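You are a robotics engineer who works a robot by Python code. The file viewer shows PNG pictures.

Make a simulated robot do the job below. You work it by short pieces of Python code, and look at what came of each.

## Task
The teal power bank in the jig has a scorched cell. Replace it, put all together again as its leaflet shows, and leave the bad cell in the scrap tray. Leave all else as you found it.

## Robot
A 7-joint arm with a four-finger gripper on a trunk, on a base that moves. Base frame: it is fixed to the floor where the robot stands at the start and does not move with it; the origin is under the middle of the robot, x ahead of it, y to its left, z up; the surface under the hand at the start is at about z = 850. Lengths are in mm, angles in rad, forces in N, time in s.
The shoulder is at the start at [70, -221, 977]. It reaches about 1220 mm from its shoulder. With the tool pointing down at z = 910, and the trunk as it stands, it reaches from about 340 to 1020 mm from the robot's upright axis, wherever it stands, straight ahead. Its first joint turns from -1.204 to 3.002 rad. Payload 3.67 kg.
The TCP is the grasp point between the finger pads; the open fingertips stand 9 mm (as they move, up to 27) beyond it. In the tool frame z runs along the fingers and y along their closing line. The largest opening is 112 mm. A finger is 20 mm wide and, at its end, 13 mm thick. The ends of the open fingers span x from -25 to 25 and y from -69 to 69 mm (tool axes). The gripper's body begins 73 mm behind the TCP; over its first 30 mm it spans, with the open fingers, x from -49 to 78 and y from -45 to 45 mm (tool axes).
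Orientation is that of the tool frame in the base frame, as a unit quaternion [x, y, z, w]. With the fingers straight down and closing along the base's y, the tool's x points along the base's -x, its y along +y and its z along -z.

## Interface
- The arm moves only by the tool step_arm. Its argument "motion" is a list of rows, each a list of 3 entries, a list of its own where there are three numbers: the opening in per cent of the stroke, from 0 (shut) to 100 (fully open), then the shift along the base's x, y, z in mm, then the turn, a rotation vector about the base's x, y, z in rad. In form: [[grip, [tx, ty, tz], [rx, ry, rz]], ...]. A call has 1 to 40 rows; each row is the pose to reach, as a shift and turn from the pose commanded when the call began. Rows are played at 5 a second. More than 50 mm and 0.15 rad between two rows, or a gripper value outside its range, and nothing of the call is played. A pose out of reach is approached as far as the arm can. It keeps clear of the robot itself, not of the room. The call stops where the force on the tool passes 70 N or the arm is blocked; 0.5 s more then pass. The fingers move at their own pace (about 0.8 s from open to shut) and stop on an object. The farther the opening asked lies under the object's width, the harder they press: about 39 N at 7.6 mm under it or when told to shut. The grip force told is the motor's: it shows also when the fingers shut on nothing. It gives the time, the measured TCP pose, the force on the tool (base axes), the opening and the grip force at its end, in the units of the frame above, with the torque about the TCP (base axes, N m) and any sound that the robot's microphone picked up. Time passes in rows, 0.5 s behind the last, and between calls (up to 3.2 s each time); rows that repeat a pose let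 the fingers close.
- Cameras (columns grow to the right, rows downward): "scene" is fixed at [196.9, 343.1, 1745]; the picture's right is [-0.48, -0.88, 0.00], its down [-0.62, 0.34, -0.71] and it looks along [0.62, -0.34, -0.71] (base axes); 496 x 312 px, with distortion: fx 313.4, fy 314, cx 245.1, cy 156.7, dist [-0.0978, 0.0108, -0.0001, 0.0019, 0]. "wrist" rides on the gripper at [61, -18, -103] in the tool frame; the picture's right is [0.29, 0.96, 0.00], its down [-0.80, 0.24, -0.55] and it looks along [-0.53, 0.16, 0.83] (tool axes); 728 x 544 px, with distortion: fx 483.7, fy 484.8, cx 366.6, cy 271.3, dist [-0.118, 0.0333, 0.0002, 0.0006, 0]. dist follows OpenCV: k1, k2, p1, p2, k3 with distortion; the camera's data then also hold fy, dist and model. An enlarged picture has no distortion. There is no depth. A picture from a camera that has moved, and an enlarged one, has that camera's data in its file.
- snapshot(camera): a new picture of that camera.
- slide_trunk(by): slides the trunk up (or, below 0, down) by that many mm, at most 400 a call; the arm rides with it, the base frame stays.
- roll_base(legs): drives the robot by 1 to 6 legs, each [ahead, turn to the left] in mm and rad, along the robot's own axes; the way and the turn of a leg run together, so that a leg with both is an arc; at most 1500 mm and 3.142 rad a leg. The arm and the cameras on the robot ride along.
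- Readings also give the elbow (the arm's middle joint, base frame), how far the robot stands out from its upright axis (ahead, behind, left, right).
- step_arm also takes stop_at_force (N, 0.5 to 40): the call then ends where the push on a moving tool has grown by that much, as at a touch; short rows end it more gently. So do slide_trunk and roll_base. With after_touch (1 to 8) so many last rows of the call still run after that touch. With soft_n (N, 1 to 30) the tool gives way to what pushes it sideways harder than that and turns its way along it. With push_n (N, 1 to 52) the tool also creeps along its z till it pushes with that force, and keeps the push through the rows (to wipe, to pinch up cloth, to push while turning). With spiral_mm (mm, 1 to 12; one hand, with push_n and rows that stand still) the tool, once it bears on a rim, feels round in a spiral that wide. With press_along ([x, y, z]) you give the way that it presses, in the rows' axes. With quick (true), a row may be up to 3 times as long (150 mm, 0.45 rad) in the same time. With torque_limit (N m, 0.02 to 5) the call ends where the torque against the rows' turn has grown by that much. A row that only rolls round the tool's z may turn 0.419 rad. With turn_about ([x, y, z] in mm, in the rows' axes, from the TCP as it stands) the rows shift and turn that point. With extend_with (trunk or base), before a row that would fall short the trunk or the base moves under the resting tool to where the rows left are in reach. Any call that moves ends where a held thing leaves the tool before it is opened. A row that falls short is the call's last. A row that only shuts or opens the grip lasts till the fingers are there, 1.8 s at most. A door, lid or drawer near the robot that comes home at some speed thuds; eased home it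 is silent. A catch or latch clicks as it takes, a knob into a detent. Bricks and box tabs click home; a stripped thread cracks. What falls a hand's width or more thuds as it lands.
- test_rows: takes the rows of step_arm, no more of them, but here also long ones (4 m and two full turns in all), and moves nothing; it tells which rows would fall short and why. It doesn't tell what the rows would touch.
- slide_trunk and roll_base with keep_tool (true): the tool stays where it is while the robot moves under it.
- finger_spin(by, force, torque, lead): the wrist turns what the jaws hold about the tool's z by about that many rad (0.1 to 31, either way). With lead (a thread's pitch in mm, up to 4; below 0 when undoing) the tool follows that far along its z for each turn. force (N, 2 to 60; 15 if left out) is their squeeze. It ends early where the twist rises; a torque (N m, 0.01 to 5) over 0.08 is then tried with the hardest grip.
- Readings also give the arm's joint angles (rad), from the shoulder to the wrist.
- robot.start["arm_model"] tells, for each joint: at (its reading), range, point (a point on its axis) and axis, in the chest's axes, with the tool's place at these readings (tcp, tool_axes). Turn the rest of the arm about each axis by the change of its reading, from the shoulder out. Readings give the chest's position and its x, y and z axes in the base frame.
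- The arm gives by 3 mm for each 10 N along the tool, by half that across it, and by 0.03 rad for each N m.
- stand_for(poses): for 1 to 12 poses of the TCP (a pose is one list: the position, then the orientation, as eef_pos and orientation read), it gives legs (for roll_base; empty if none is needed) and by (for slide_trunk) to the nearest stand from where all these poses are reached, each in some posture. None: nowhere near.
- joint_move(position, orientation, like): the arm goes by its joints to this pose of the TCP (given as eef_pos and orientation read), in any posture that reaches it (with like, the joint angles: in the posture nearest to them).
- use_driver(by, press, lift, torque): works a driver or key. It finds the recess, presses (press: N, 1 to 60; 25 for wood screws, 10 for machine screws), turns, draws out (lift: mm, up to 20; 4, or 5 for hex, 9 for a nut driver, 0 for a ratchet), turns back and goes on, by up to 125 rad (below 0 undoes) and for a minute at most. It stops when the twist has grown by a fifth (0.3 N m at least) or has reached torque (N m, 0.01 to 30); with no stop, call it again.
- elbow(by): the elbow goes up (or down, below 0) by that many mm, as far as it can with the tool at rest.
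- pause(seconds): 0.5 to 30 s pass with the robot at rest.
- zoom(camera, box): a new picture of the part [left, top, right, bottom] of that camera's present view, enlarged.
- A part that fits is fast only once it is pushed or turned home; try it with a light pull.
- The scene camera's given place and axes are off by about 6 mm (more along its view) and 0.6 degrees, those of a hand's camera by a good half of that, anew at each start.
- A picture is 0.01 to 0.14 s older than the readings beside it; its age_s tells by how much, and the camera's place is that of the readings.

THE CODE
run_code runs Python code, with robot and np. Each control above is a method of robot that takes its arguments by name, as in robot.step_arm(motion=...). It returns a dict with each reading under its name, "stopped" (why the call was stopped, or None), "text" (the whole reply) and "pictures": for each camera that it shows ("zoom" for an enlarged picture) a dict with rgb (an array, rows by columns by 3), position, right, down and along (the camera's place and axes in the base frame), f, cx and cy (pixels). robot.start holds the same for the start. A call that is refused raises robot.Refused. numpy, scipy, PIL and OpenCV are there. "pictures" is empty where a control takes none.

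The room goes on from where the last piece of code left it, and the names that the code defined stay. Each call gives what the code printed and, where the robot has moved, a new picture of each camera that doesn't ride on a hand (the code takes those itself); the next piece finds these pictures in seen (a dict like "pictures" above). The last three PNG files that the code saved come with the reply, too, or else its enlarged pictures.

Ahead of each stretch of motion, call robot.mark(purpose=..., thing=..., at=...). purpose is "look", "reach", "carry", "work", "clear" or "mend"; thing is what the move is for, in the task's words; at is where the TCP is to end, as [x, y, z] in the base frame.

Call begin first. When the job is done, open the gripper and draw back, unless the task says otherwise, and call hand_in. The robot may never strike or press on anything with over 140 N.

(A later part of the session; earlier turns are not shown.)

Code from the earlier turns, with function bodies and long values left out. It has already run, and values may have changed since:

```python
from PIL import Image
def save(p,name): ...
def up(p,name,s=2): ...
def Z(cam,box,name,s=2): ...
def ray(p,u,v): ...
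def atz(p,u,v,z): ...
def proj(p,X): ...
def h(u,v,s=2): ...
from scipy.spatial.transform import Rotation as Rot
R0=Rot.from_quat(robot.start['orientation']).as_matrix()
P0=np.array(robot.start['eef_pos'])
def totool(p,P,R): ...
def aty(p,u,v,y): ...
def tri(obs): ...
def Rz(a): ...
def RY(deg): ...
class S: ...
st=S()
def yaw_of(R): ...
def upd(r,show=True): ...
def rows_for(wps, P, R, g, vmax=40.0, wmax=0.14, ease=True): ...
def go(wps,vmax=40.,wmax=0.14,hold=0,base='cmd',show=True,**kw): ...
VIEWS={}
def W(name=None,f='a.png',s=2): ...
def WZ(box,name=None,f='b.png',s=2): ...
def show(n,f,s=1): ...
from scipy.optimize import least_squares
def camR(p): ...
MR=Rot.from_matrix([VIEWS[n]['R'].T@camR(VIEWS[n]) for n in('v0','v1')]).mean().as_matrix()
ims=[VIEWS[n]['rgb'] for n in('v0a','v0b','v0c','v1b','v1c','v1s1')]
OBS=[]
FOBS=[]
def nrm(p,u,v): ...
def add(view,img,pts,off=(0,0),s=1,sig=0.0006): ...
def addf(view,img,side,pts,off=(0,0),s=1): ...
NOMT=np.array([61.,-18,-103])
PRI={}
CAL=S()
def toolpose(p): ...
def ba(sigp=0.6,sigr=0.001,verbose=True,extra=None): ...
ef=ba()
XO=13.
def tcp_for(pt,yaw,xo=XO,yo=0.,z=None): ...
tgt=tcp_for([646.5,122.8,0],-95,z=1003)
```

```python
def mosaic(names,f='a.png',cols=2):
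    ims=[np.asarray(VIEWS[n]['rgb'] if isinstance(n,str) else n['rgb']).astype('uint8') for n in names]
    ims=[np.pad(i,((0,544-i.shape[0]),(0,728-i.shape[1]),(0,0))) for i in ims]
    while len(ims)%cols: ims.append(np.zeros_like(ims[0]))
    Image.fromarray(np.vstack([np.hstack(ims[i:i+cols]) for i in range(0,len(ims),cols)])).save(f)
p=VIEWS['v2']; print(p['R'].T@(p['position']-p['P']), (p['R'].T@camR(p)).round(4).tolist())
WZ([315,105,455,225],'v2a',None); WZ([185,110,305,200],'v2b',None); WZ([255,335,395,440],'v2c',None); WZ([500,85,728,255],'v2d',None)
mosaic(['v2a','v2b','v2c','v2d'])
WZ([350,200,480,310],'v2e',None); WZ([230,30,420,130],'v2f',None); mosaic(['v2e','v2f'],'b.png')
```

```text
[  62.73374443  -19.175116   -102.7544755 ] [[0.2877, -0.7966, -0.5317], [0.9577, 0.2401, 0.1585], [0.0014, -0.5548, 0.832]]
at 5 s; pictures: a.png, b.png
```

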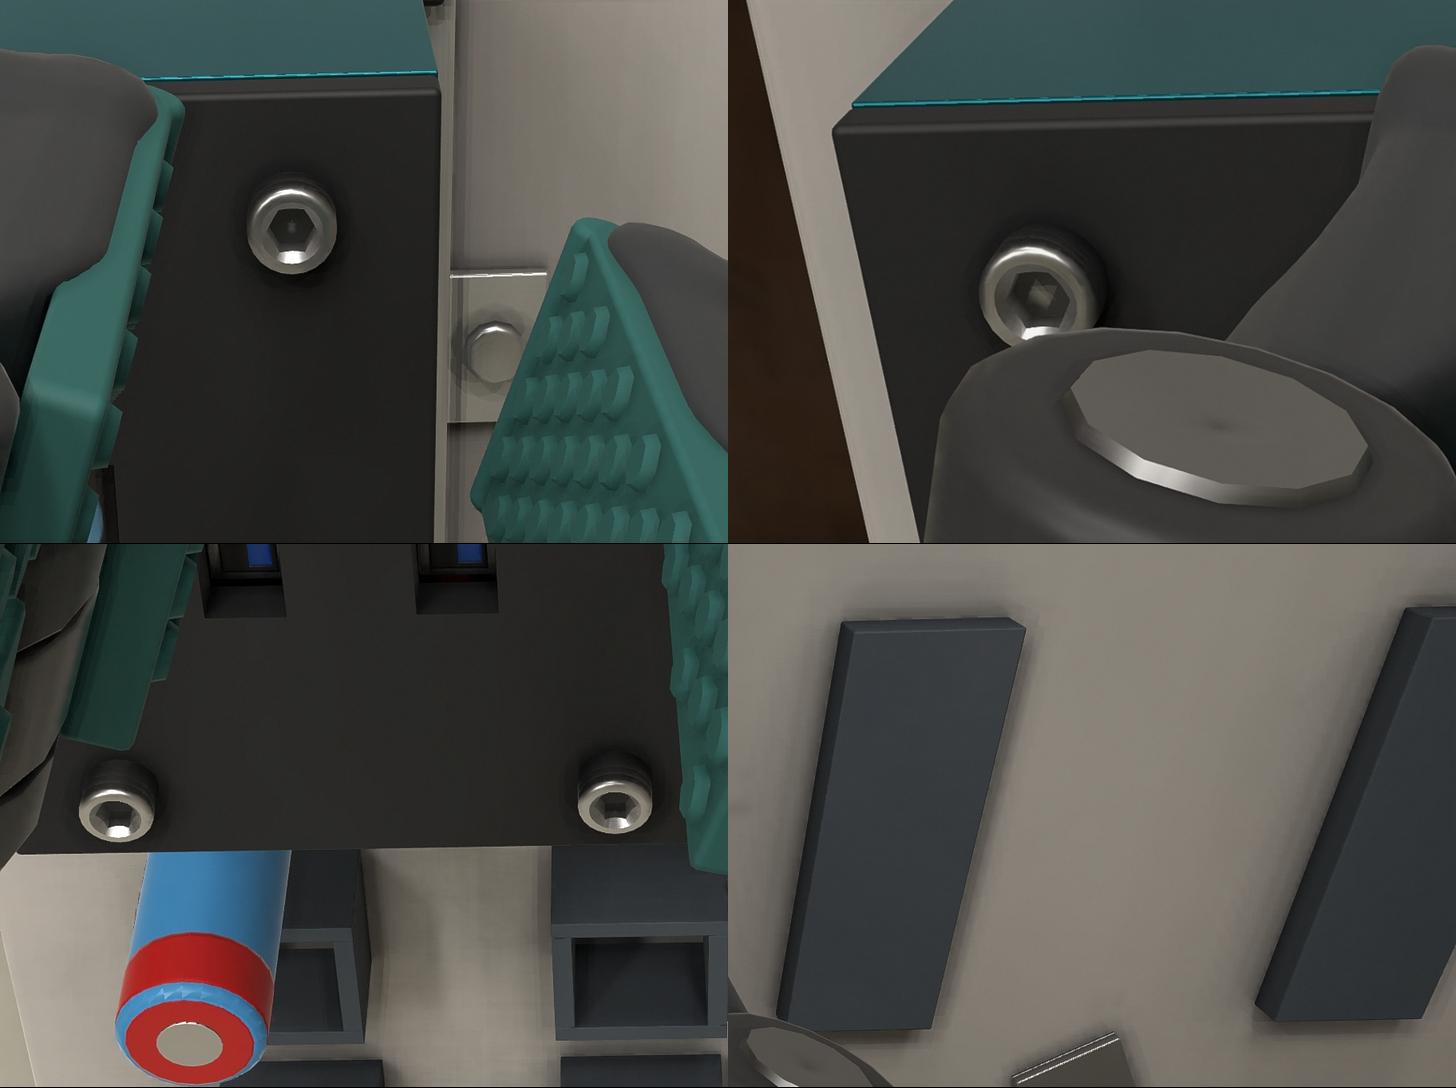

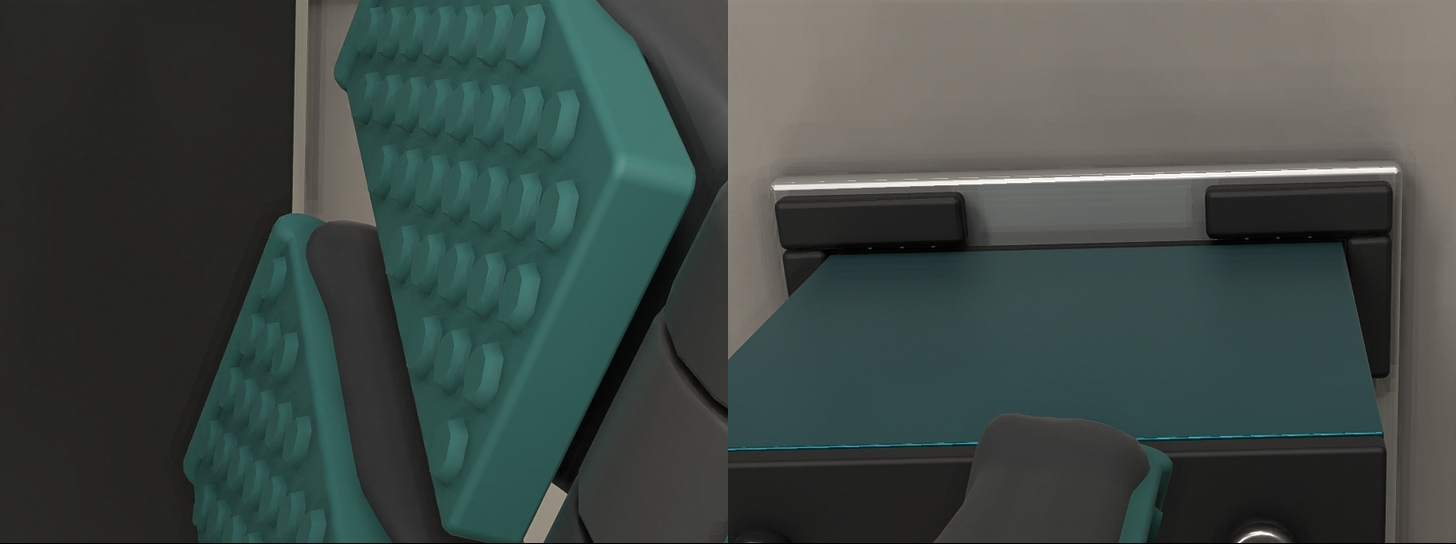

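```python
VIEWS['v0']['CP']=P0.copy(); VIEWS['v0']['CR']=R0.copy()
VIEWS['v1']['CP']=np.array([640.,122,1045]); VIEWS['v1']['CR']=RY(12.3)
VIEWS['v2']['CP']=st.CP.copy(); VIEWS['v2']['CR']=st.CR.copy()
def campose_tool(p):
    Rc=camR(p); R=Rc@MR.T; return np.array(p['position'])-R@NOMT,R
def toolpose(p):
    P,R=campose_tool(p)
    if 'CP' in p:
        return (P+p['P']+p['CP'])/3, Rot.from_matrix([R,p['R'],p['CR']]).mean().as_matrix()
    return (P+p['P'])/2, Rot.from_matrix([R,p['R']]).mean().as_matrix()
_W=W
def W(name=None,f='a.png',s=2):
    p=_W(name,f,s); p['CP']=st.CP.copy(); p['CR']=st.CR.copy(); return p
add('v2','v2a',dict(s1=(292,230),lBL=(441,92)))
add('v2','v2b',dict(s2=(1038,296),lFL=(833,129)),(728,0))
add('v2','v2c',dict(s3=(117,815),s4=(615,806),spare=(189,1044)),(0,544))
add('v2','v2d',dict(p1FL=(849,630),p1BL=(1026,628),p1BR=(931,1028),p1FR=(790,1030),p2FL=(1421,617),p2FR=(1272,1021),p2BR=(1421,1019)),(728,544))
add('v1','v1s1',dict(lBL=(1199,481)),(728,0)); add('v1','v1s2',dict(lFL=(1297,652)),(728,543)); add('v1','v1s4',dict(lBR=(260,952)),(0,543))
addf('v2','v2a',1,{25:(579,217),5:(470,498)}); addf('v2','v2e',1,{-5:(281,213),-25:(182,470)}); addf('v2','v2a',-1,{25:(186,99)})
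PRI['s3']=PRI['s1']; PRI['lBR']=PRI['s1']; PRI['spare']=(np.array([650,0,916.]),np.array([1e3,1e3,2])); PRI['p2BR']=(np.array([650,0,858.]),np.array([1e3,1e3,2]))
def extra(X):
    z=[X[k][2] for k in('s1','s2','s3','s4')]
    return np.r_[(z-np.mean(z))/0.1,(X['lBR'][2]-X['lBL'][2])/0.2,(X['lFL'][2]-X['lBL'][2])/0.2]
ef=ba(sigp=0.5,sigr=0.0015,extra=extra)
for k,v in CAL.pts.items(): print(k,v.round(2))
def truepose(v):
    P,R=toolpose(VIEWS[v]); d=CAL.dv[v]; return P+d[:3],Rot.from_rotvec(d[3:]*1e-3).as_matrix()@R
for v in('v0','v1','v2'):
    P,R=truepose(v); p=VIEWS[v]; print(v,P.round(2),'cmd-true',(p['CP']-P).round(2),'eef-true',(p['P']-P).round(2),'cam-true',(campose_tool(p)[0]-P).round(2))
P,R=truepose('v2'); print(R.T@(CAL.pts['s1']-P))
X=CAL.pts; print([np.linalg.norm(X[a]-X[b]).round(2) for a,b in(('s1','s2'),('s3','s4'),('s1','s4'),('s2','s3'))], np.degrees(np.arctan2(*(X['s1']-X['s4'])[[1,0]]))-90)
```

```text
mount [1.24 0.17 1.85 0.47 8.02 0.22] sd [0.31 0.33 1.07 1.77 1.57 2.19] rms 0.75 fing 0.54 zt {'v0': (111.8, np.float64(8.25)), 'v1': (61.0, np.float64(23.8)), 'v2': (24.8, np.float64(25.77))} [0.12 0.15]
v0 [ 0.23  0.25 -0.34  0.36  1.3   0.61]
v1 [-0.25  0.21 -0.2  -0.21 -1.14 -0.44]
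v2 [ 0.02 -0.5   0.87  0.2  -0.38 -0.31]
bad [('v0', 'p2FL', array([-1.1, -4.6]))]
gFL [622.72 300.41 849.87]
gFR [630.93 268.57 851.21]
ha [609.27 222.67 866.  ]
hb [600.14 261.17 866.  ]
hc [566.14 212.75 866.  ]
hd [557.33 251.33 866.  ]
kBL [869.85 241.72 851.28]
kBR [881.11 204.74 850.37]
kFL [799.02 221.59 850.99]
kFR [809.85 184.46 850.93]
key [663.5  222.77 850.59]
lBL [653.42 132.75 952.05]
lBR [680.41  13.09 952.05]
lFL [589.9  118.48 952.06]
p1BL [761.41 139.93 857.72]
p1BR [778.6   62.78 858.44]
p1FL [732.17 133.43 857.06]
p1FR [750.27  56.58 858.37]
p2BR [876.5   84.31 858.  ]
p2FL [828.12 155.21 857.66]
p2FR [845.31  78.64 859.83]
pur [787.49 269.04 852.99]
s1 [644.87 121.86 955.37]
s2 [602.2  112.34 955.34]
s3 [625.54   9.53 955.35]
s4 [668.11  19.09 955.35]
spare [635.72 -70.6  916.  ]
wB [761.   216.34 852.01]
wR [745.48 192.43 849.85]
v0 [ 721.27  132.55 1053.53] cmd-true [-0.37 -0.55  0.27] eef-true [-0.37 -0.55  0.27] cam-true [0.06 0.35 0.5 ]
v1 [ 640.07  122.81 1045.25] cmd-true [-0.07 -0.81 -0.25] eef-true [ 0.83 -0.11  1.35] cam-true [-0.01  0.3  -0.5 ]
v2 [ 645.36  110.31 1004.07] cmd-true [ 0.01 -0.46 -1.07] eef-true [ 0.44  0.09 -0.67] cam-true [-0.52  1.88 -0.88]
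[11.31785263 -1.57231223 48.7312124 ]
[np.float64(43.72), np.float64(43.63), np.float64(105.37), np.float64(105.43)] 12.744416354980075
at 5 s; pictures: none, as the robot has not moved
```

```python
OFF=np.array([0,-0.5,-0.5])
def G(mm): return float(np.clip(mm/112*100,0,100))
t1=tcp_for(CAL.pts['s1'],-95,z=981)+OFF
t2=t1+[0,0,-7]
rows,last=rows_for([(t1,RY(-95),G(15))],st.CP,st.CR,st.g,vmax=5)
r2,_=rows_for([(t2,None,None)],t1,RY(-95),G(15),vmax=0.6)
rows+= [[a,(np.array(b)+t1-st.CP).tolist(),c] for a,b,c in r2]
rows.append([G(15),[0,0,0.8],[0,0,0]]) if False else None
r=robot.step_arm(motion=rows,stop_at_force=3); upd(r); st.g=G(15)
p=W('v3'); print(campose_tool(p)[0],t1)
```

```text
t 8.2 P [645.  108.3 978.3] yaw -95.27 zax [0.0001 0.0028] F [-0.4, 0.6, 1.4] T [0.0, -0.03, 0.01] op 15.1 gf 0.0 j7 2.241 stop stopped in row 13: the force on the tool changed by as much as was asked; the commanded pose now lies on the row's line, as far along as the tool got ["joints allow a turn about the tool's z of: [0.349, -6.109]", "stopped in row 13: the force on the tool changed by as much as was asked; the commanded pose now lies on the row's line, as far along as the tool got"]
[644.50267896 109.56969453 977.41369429] [643.7327955  108.41080084 980.5       ]
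at 8 s; pictures: scene, a.png
```

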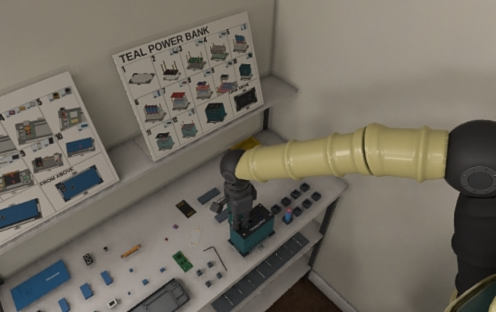

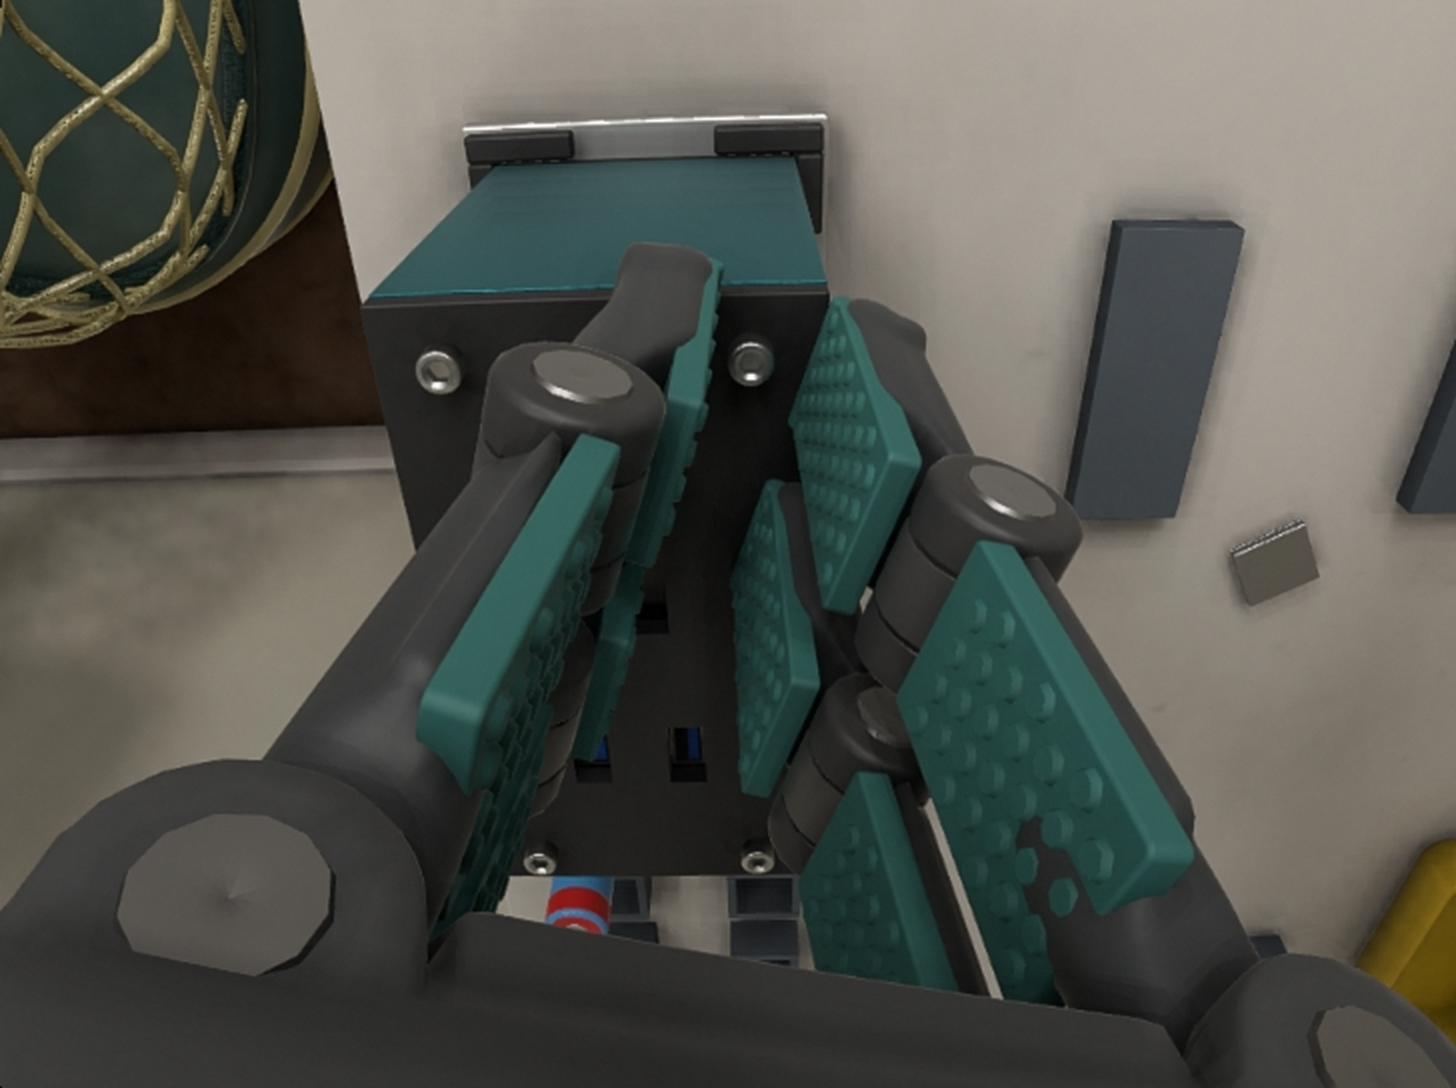

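```python
st.CP=np.array([t1[0],t1[1],977.3]); st.CR=RY(-95); VIEWS['v3']['CP']=st.CP.copy(); VIEWS['v3']['CR']=st.CR.copy()
WZ([315,115,455,225],'v3a',None); WZ([170,135,290,225],'v3b',None); WZ([250,370,400,480],'v3c',None); WZ([500,95,728,265],'v3d',None)
mosaic(['v3a','v3b','v3c','v3d'])
```

```text
at 8 s; pictures: a.png
```

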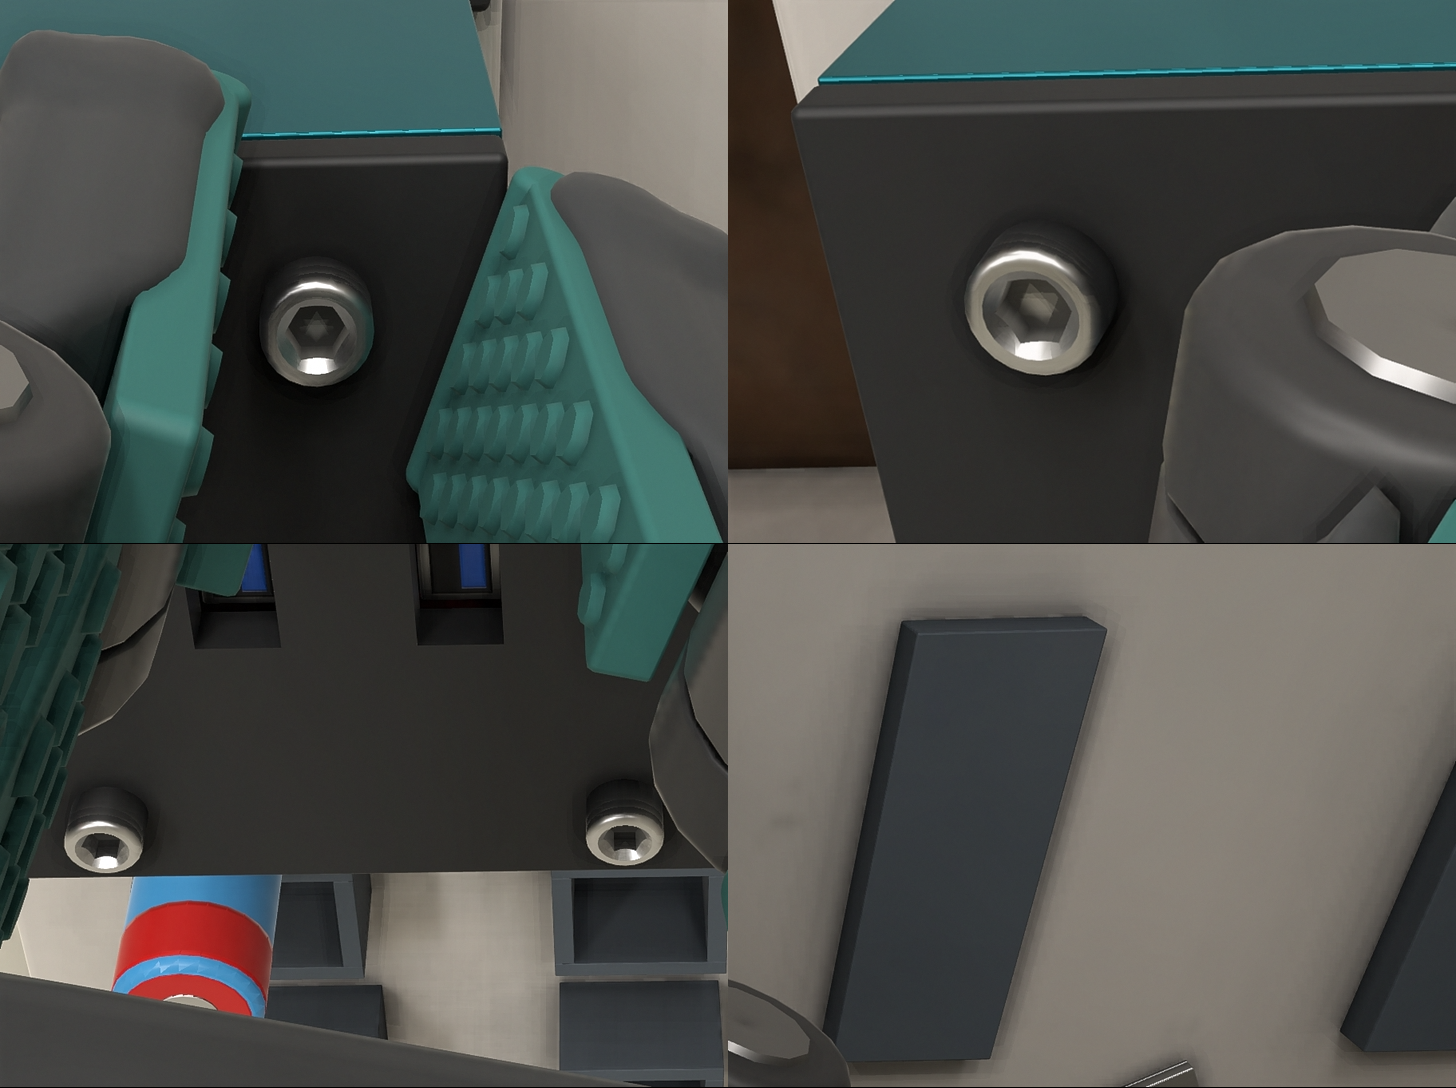

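```python
add('v3','v3a',dict(s1=(316.5,336),lBL=(508,159)))
add('v3','v3b',dict(s2=(1030,316),lFL=(792,113)),(728,0))
add('v3','v3c',dict(s3=(104,847),s4=(625,840)),(0,544))
add('v3','v3d',dict(p1FL=(911,631),p1BL=(1106,630),p1BR=(990,1058),p2FR=(1364,1051)),(728,544))
addf('v3','v3a',1,{25:(518,165),5:(404,474)}); addf('v3','v3a',-1,{25:(251,91)})
OBS[:]=[o for o in OBS if not(o[0]=='v0' and o[1] in('p2FL','p2FR'))]
ef=ba(sigp=0.5,sigr=0.0015,extra=extra)
for k in('s1','s2','s3','s4','lBL','p1FL','p1BL'): print(k,CAL.pts[k].round(2))
for v in('v0','v1','v2','v3'):
    P,R=truepose(v); p=VIEWS[v]; print(v,P.round(2),'cmd-true',(p['CP']-P).round(2),'eef-true',(p['P']-P).round(2),'cam-true',(campose_tool(p)[0]-P).round(2), R[:2,2].round(4), yaw_of(R))
P,R=truepose('v3'); print(R.T@(CAL.pts['s1']-P), R.T@(CAL.pts['lBL']-P))
def tray_(p,u,v):
    d=CAL.R@np.r_[nrm(p,u,v),1]; return CAL.t,d/np.linalg.norm(d)
def t_at(p,u,v,ax,val):
    o,d=tray_(p,u,v); return o+d*(val-o[ax])/d[ax]
def tproj(p,T):
    c=CAL.R.T@(np.array(T,float)-CAL.t)
    q=dict(p); q.update(position=np.zeros(3),right=np.eye(3)[0],down=np.eye(3)[1],along=np.eye(3)[2]); return proj(q,c)
try: print(robot.test_rows(motion=[[0,[0,0,0],[0,0,0.4*k]] for k in range(1,13)])['text'])
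except Exception as e: print(e)
```

```text
mount [ 1.49  0.02  1.78 -0.63  6.5   0.08] sd [0.27 0.29 1.05 1.58 1.29 2.12] rms 0.63 fing 0.55 zt {'v0': (111.8, np.float64(8.15)), 'v1': (61.0, np.float64(23.73)), 'v2': (24.8, np.float64(25.71)), 'v3': (15.1, np.float64(25.11))} [0.1  0.17]
v0 [-0.    0.25 -0.18  0.09  0.84  1.42]
v1 [-0.14  0.01 -0.39  0.15 -0.47  0.4 ]
v2 [ 0.26 -0.44  0.32  0.16  0.21 -0.66]
v3 [-0.11  0.16  0.44 -0.18 -0.52 -1.33]
bad []
s1 [645.1  121.86 954.9 ]
s2 [602.33 112.25 954.89]
s3 [625.73   9.42 954.89]
s4 [668.39  18.91 954.9 ]
lBL [653.77 132.77 951.22]
p1FL [731.96 133.47 857.47]
p1BL [761.09 139.95 858.73]
v0 [ 721.04  132.55 1053.69] cmd-true [-0.14 -0.55  0.11] eef-true [-0.14 -0.55  0.11] cam-true [0.28 0.35 0.34] [-0.0013  0.0003] 0.199233907447658
v1 [ 640.18  122.61 1045.06] cmd-true [-0.18 -0.61 -0.06] eef-true [0.72 0.09 1.54] cam-true [-0.12  0.5  -0.31] [-0.0004 -0.0001] 12.387423342925436
v2 [ 645.6   110.38 1003.51] cmd-true [-0.23 -0.53 -0.51] eef-true [ 0.2   0.02 -0.11] cam-true [-0.75  1.82 -0.32] [0.0006 0.0027] -95.17076953310551
v3 [644.3  108.92 978.11] cmd-true [-0.57 -0.51 -0.81] eef-true [ 0.7  -0.62  0.19] cam-true [ 0.2   0.65 -0.7 ] [0.0005 0.0017] -95.16250056470884
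[12.92553034 -0.37882298 23.23480349] [24.56175201  7.27682807 26.93992021]
every row is in reach
at 8 s; pictures: scene
```

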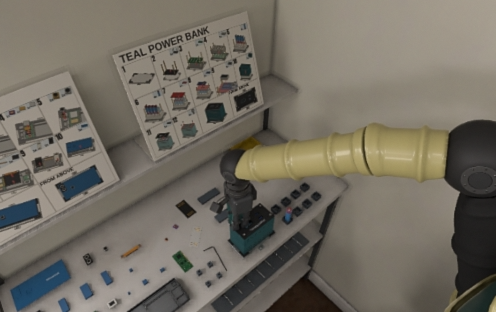

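```python
robot.mark(purpose='work',thing='back left lid screw',at=st.CP.tolist())
t=st.CP+st.CR@np.array([0,-0.35,0])
go([(t,None,G(9)),(t,None,0)],hold=3)
W('v4'); WZ([315,115,455,225],'v4a','b.png')
```

```text
t 9.8 P [643.7 109.  978.2] yaw -95.27 zax [0.0001 0.0028] F [-0.7, -1.0, -0.4] T [0.0, -0.01, -0.02] op 6.3 gf 37.8 j7 2.241 stop None ['mean force: [-0.33, 0.0, 0.01]', "joints allow a turn about the tool's z of: [0.349, -6.109]"]
at 10 s; pictures: scene, a.png, b.png
```

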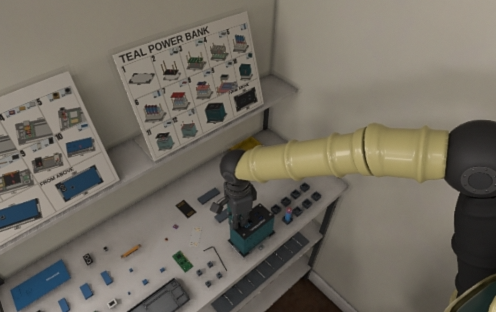

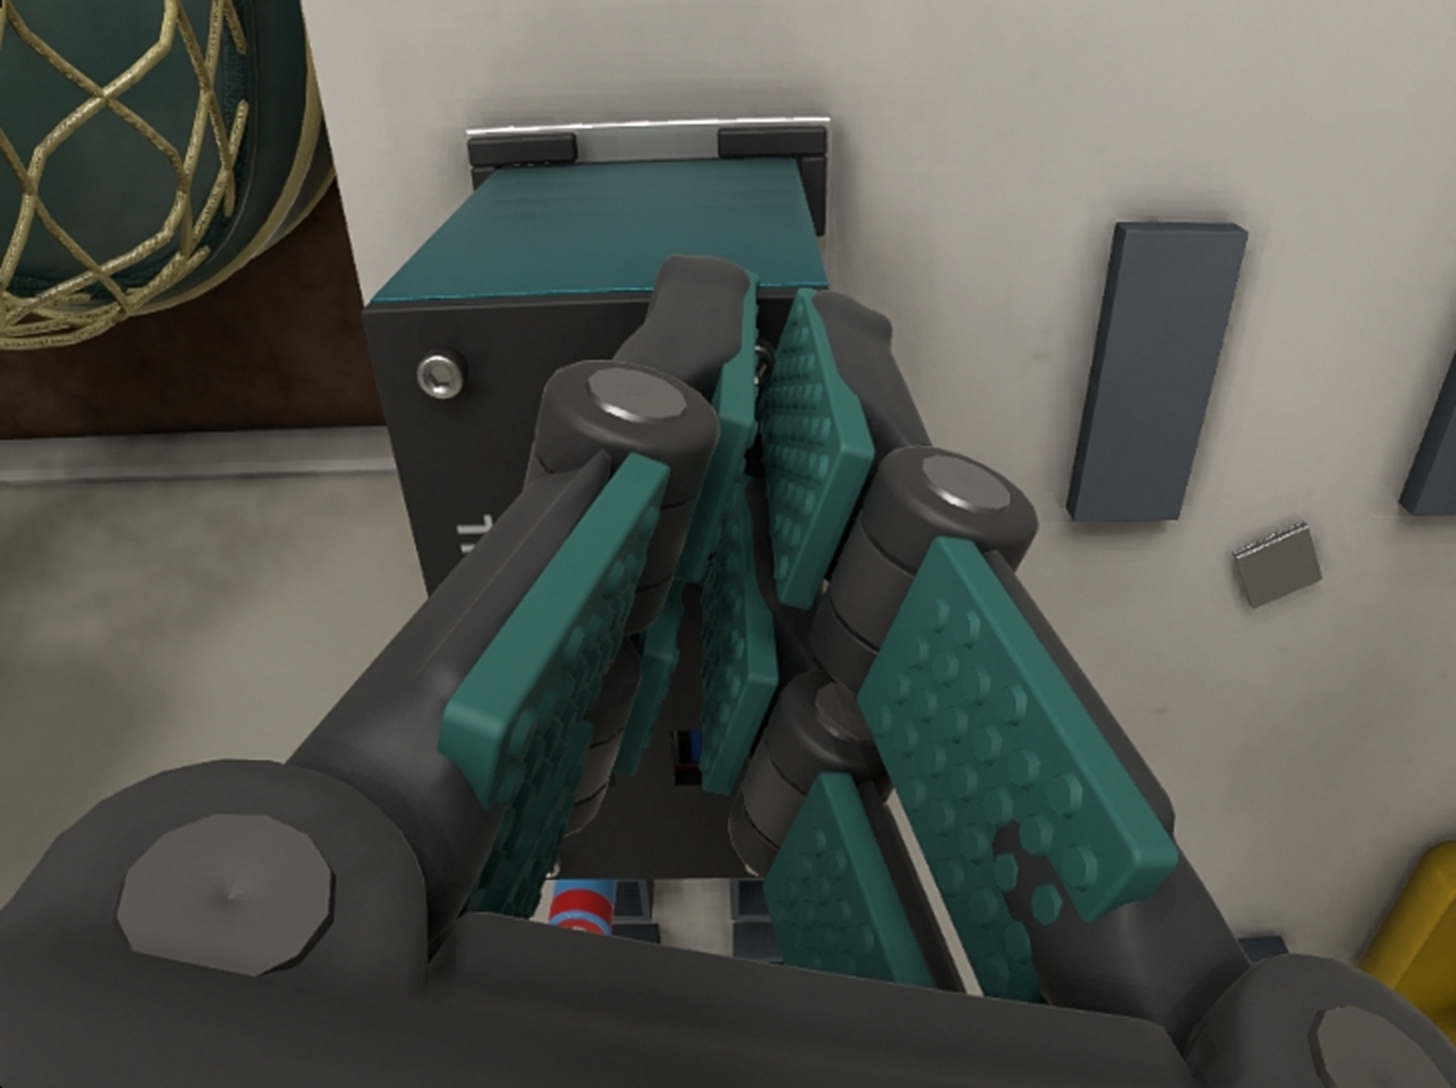

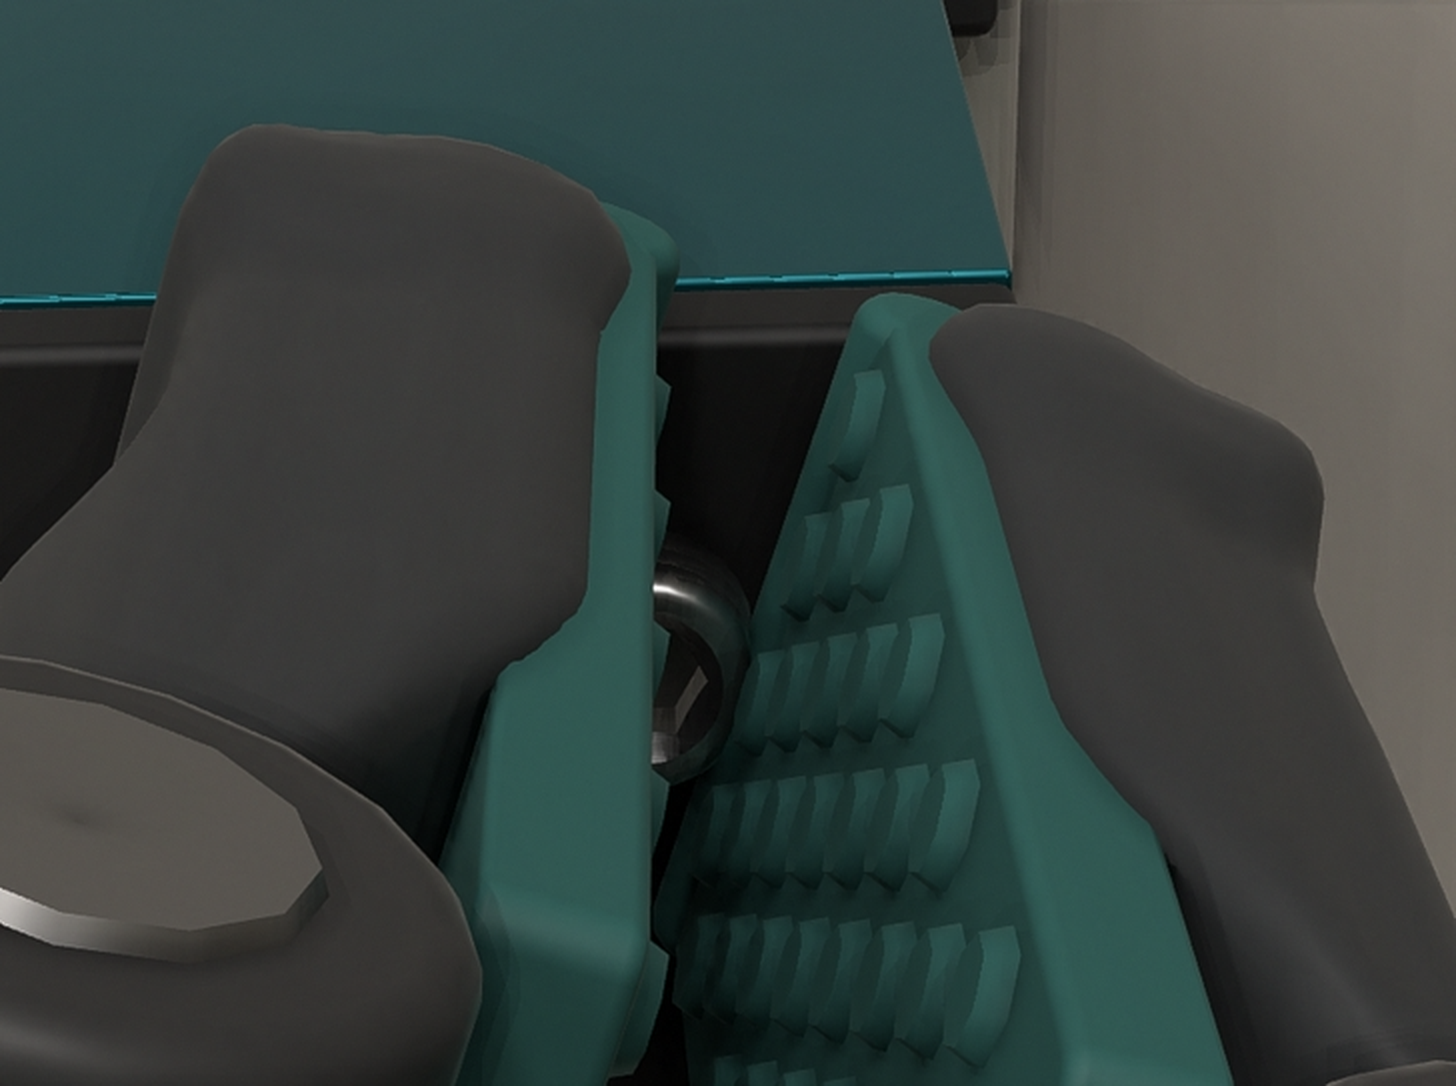

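```python
def spin_rows(ang,g,step,lead=0.7,z0=0.,a0=0.):
    n=int(np.ceil(abs(ang)/step-1e-6))
    return [[g,[0,0,z0+lead*ang*i/n/(2*np.pi)],[0,0,a0+ang*i/n]] for i in range(1,n+1)]
def play_about(rows,xo=None,show=True,**kw):
    xo=XO if xo is None else xo
    v=st.CR@np.array([xo,0,0])
    r=robot.step_arm(motion=rows,turn_about=v.tolist(),**kw); upd(r,show)
    g,t,a=rows[-1]; st.g=g
    if not r['stopped']:
        Rn=Rot.from_rotvec(a).as_matrix()
        st.CP=st.CP+v+np.array(t)-Rn@v; st.CR=Rn@st.CR
    else: print('STOPPED: command pose needs care')
    return r
r=play_about(spin_rows(1.2,0,0.14))
print(st.CP,yaw_of(st.CR))
W('v5'); WZ([315,115,455,225],'v5a','b.png')
```

```text
t 12.0 P [657.1 115.7 978.9] yaw -26.24 zax [-0.0039  0.0009] F [0.3, 0.3, 0.3] T [-0.02, -0.04, -0.02] op 5.7 gf 38.1 j7 1.346 stop None ["joints allow a turn about the tool's z of: [1.571, -4.887]"]
[656.17699289 115.6430878  977.43369015] -26.245064584301208
at 12 s; pictures: scene, a.png, b.png
```

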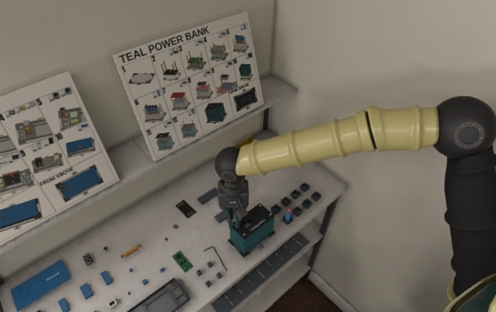

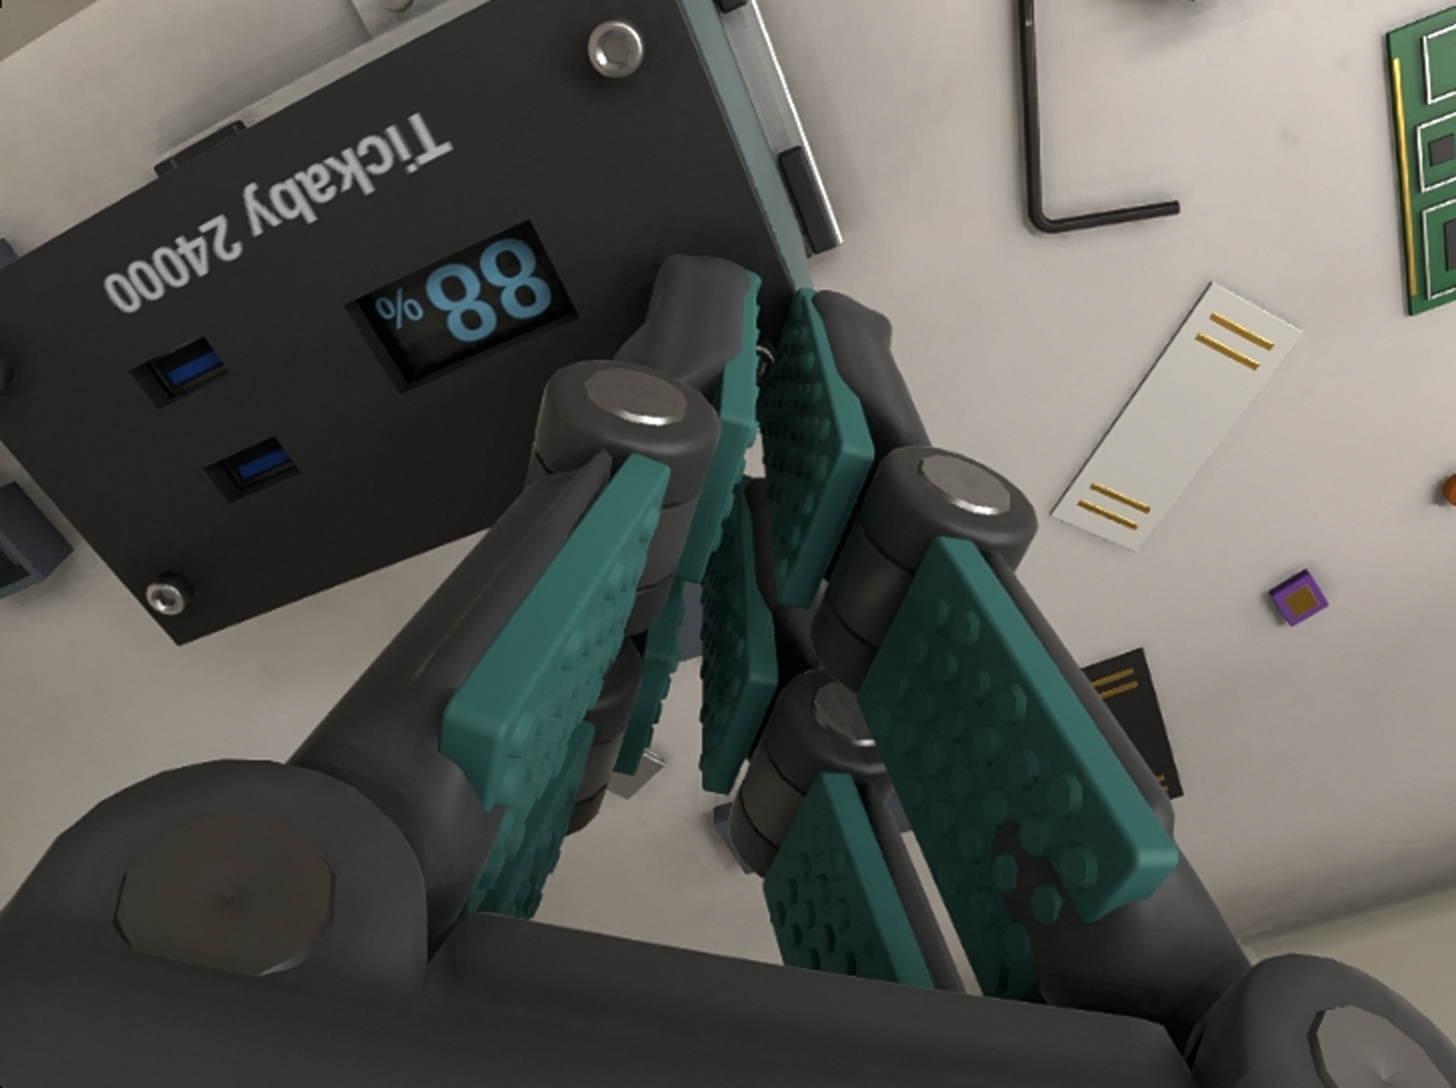

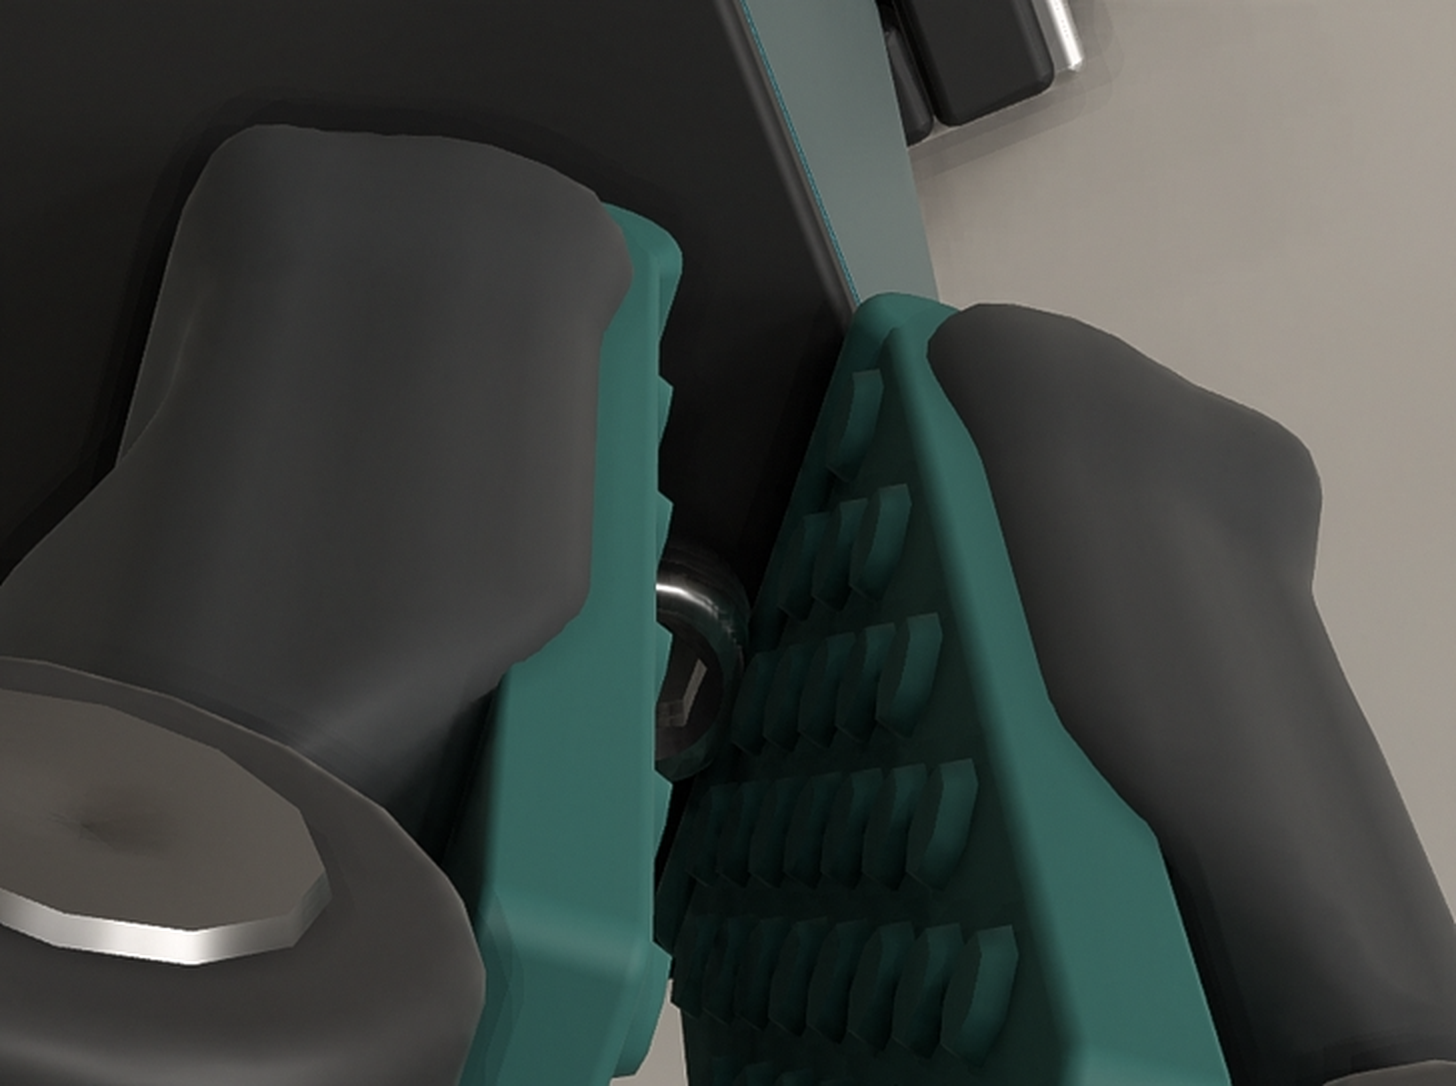

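```python
WZ([250,0,370,90],'v5b',None); WZ([30,250,150,340],'v5c',None); WZ([500,130,700,330],'v5d',None)
try:
    r=play_about(spin_rows(2.6,0,0.29))
except robot.Refused as e:
    print('refused',e); r=play_about(spin_rows(2.6,0,0.29),quick=True)
print(st.CP,yaw_of(st.CR))
W('v6'); WZ([340,150,420,210],'v6a',None); mosaic(['v5b','v5c','v5d','v6a'],'b.png')
```

```text
refused row 1 steps farther than a row can; nothing moved
t 14.1 P [637.9 132.5 979.4] yaw 122.77 zax [ 0.0062 -0.0011] F [1.9, -1.5, -0.4] T [0.06, -0.01, 0.02] op 5.7 gf 37.7 j7 -0.827 stop None ["joints allow a turn about the tool's z of: [4.189, -2.269]"]
[637.4894533  132.32853843 977.72335215] 122.72396214971285
at 14 s; pictures: scene, a.png, b.png
```

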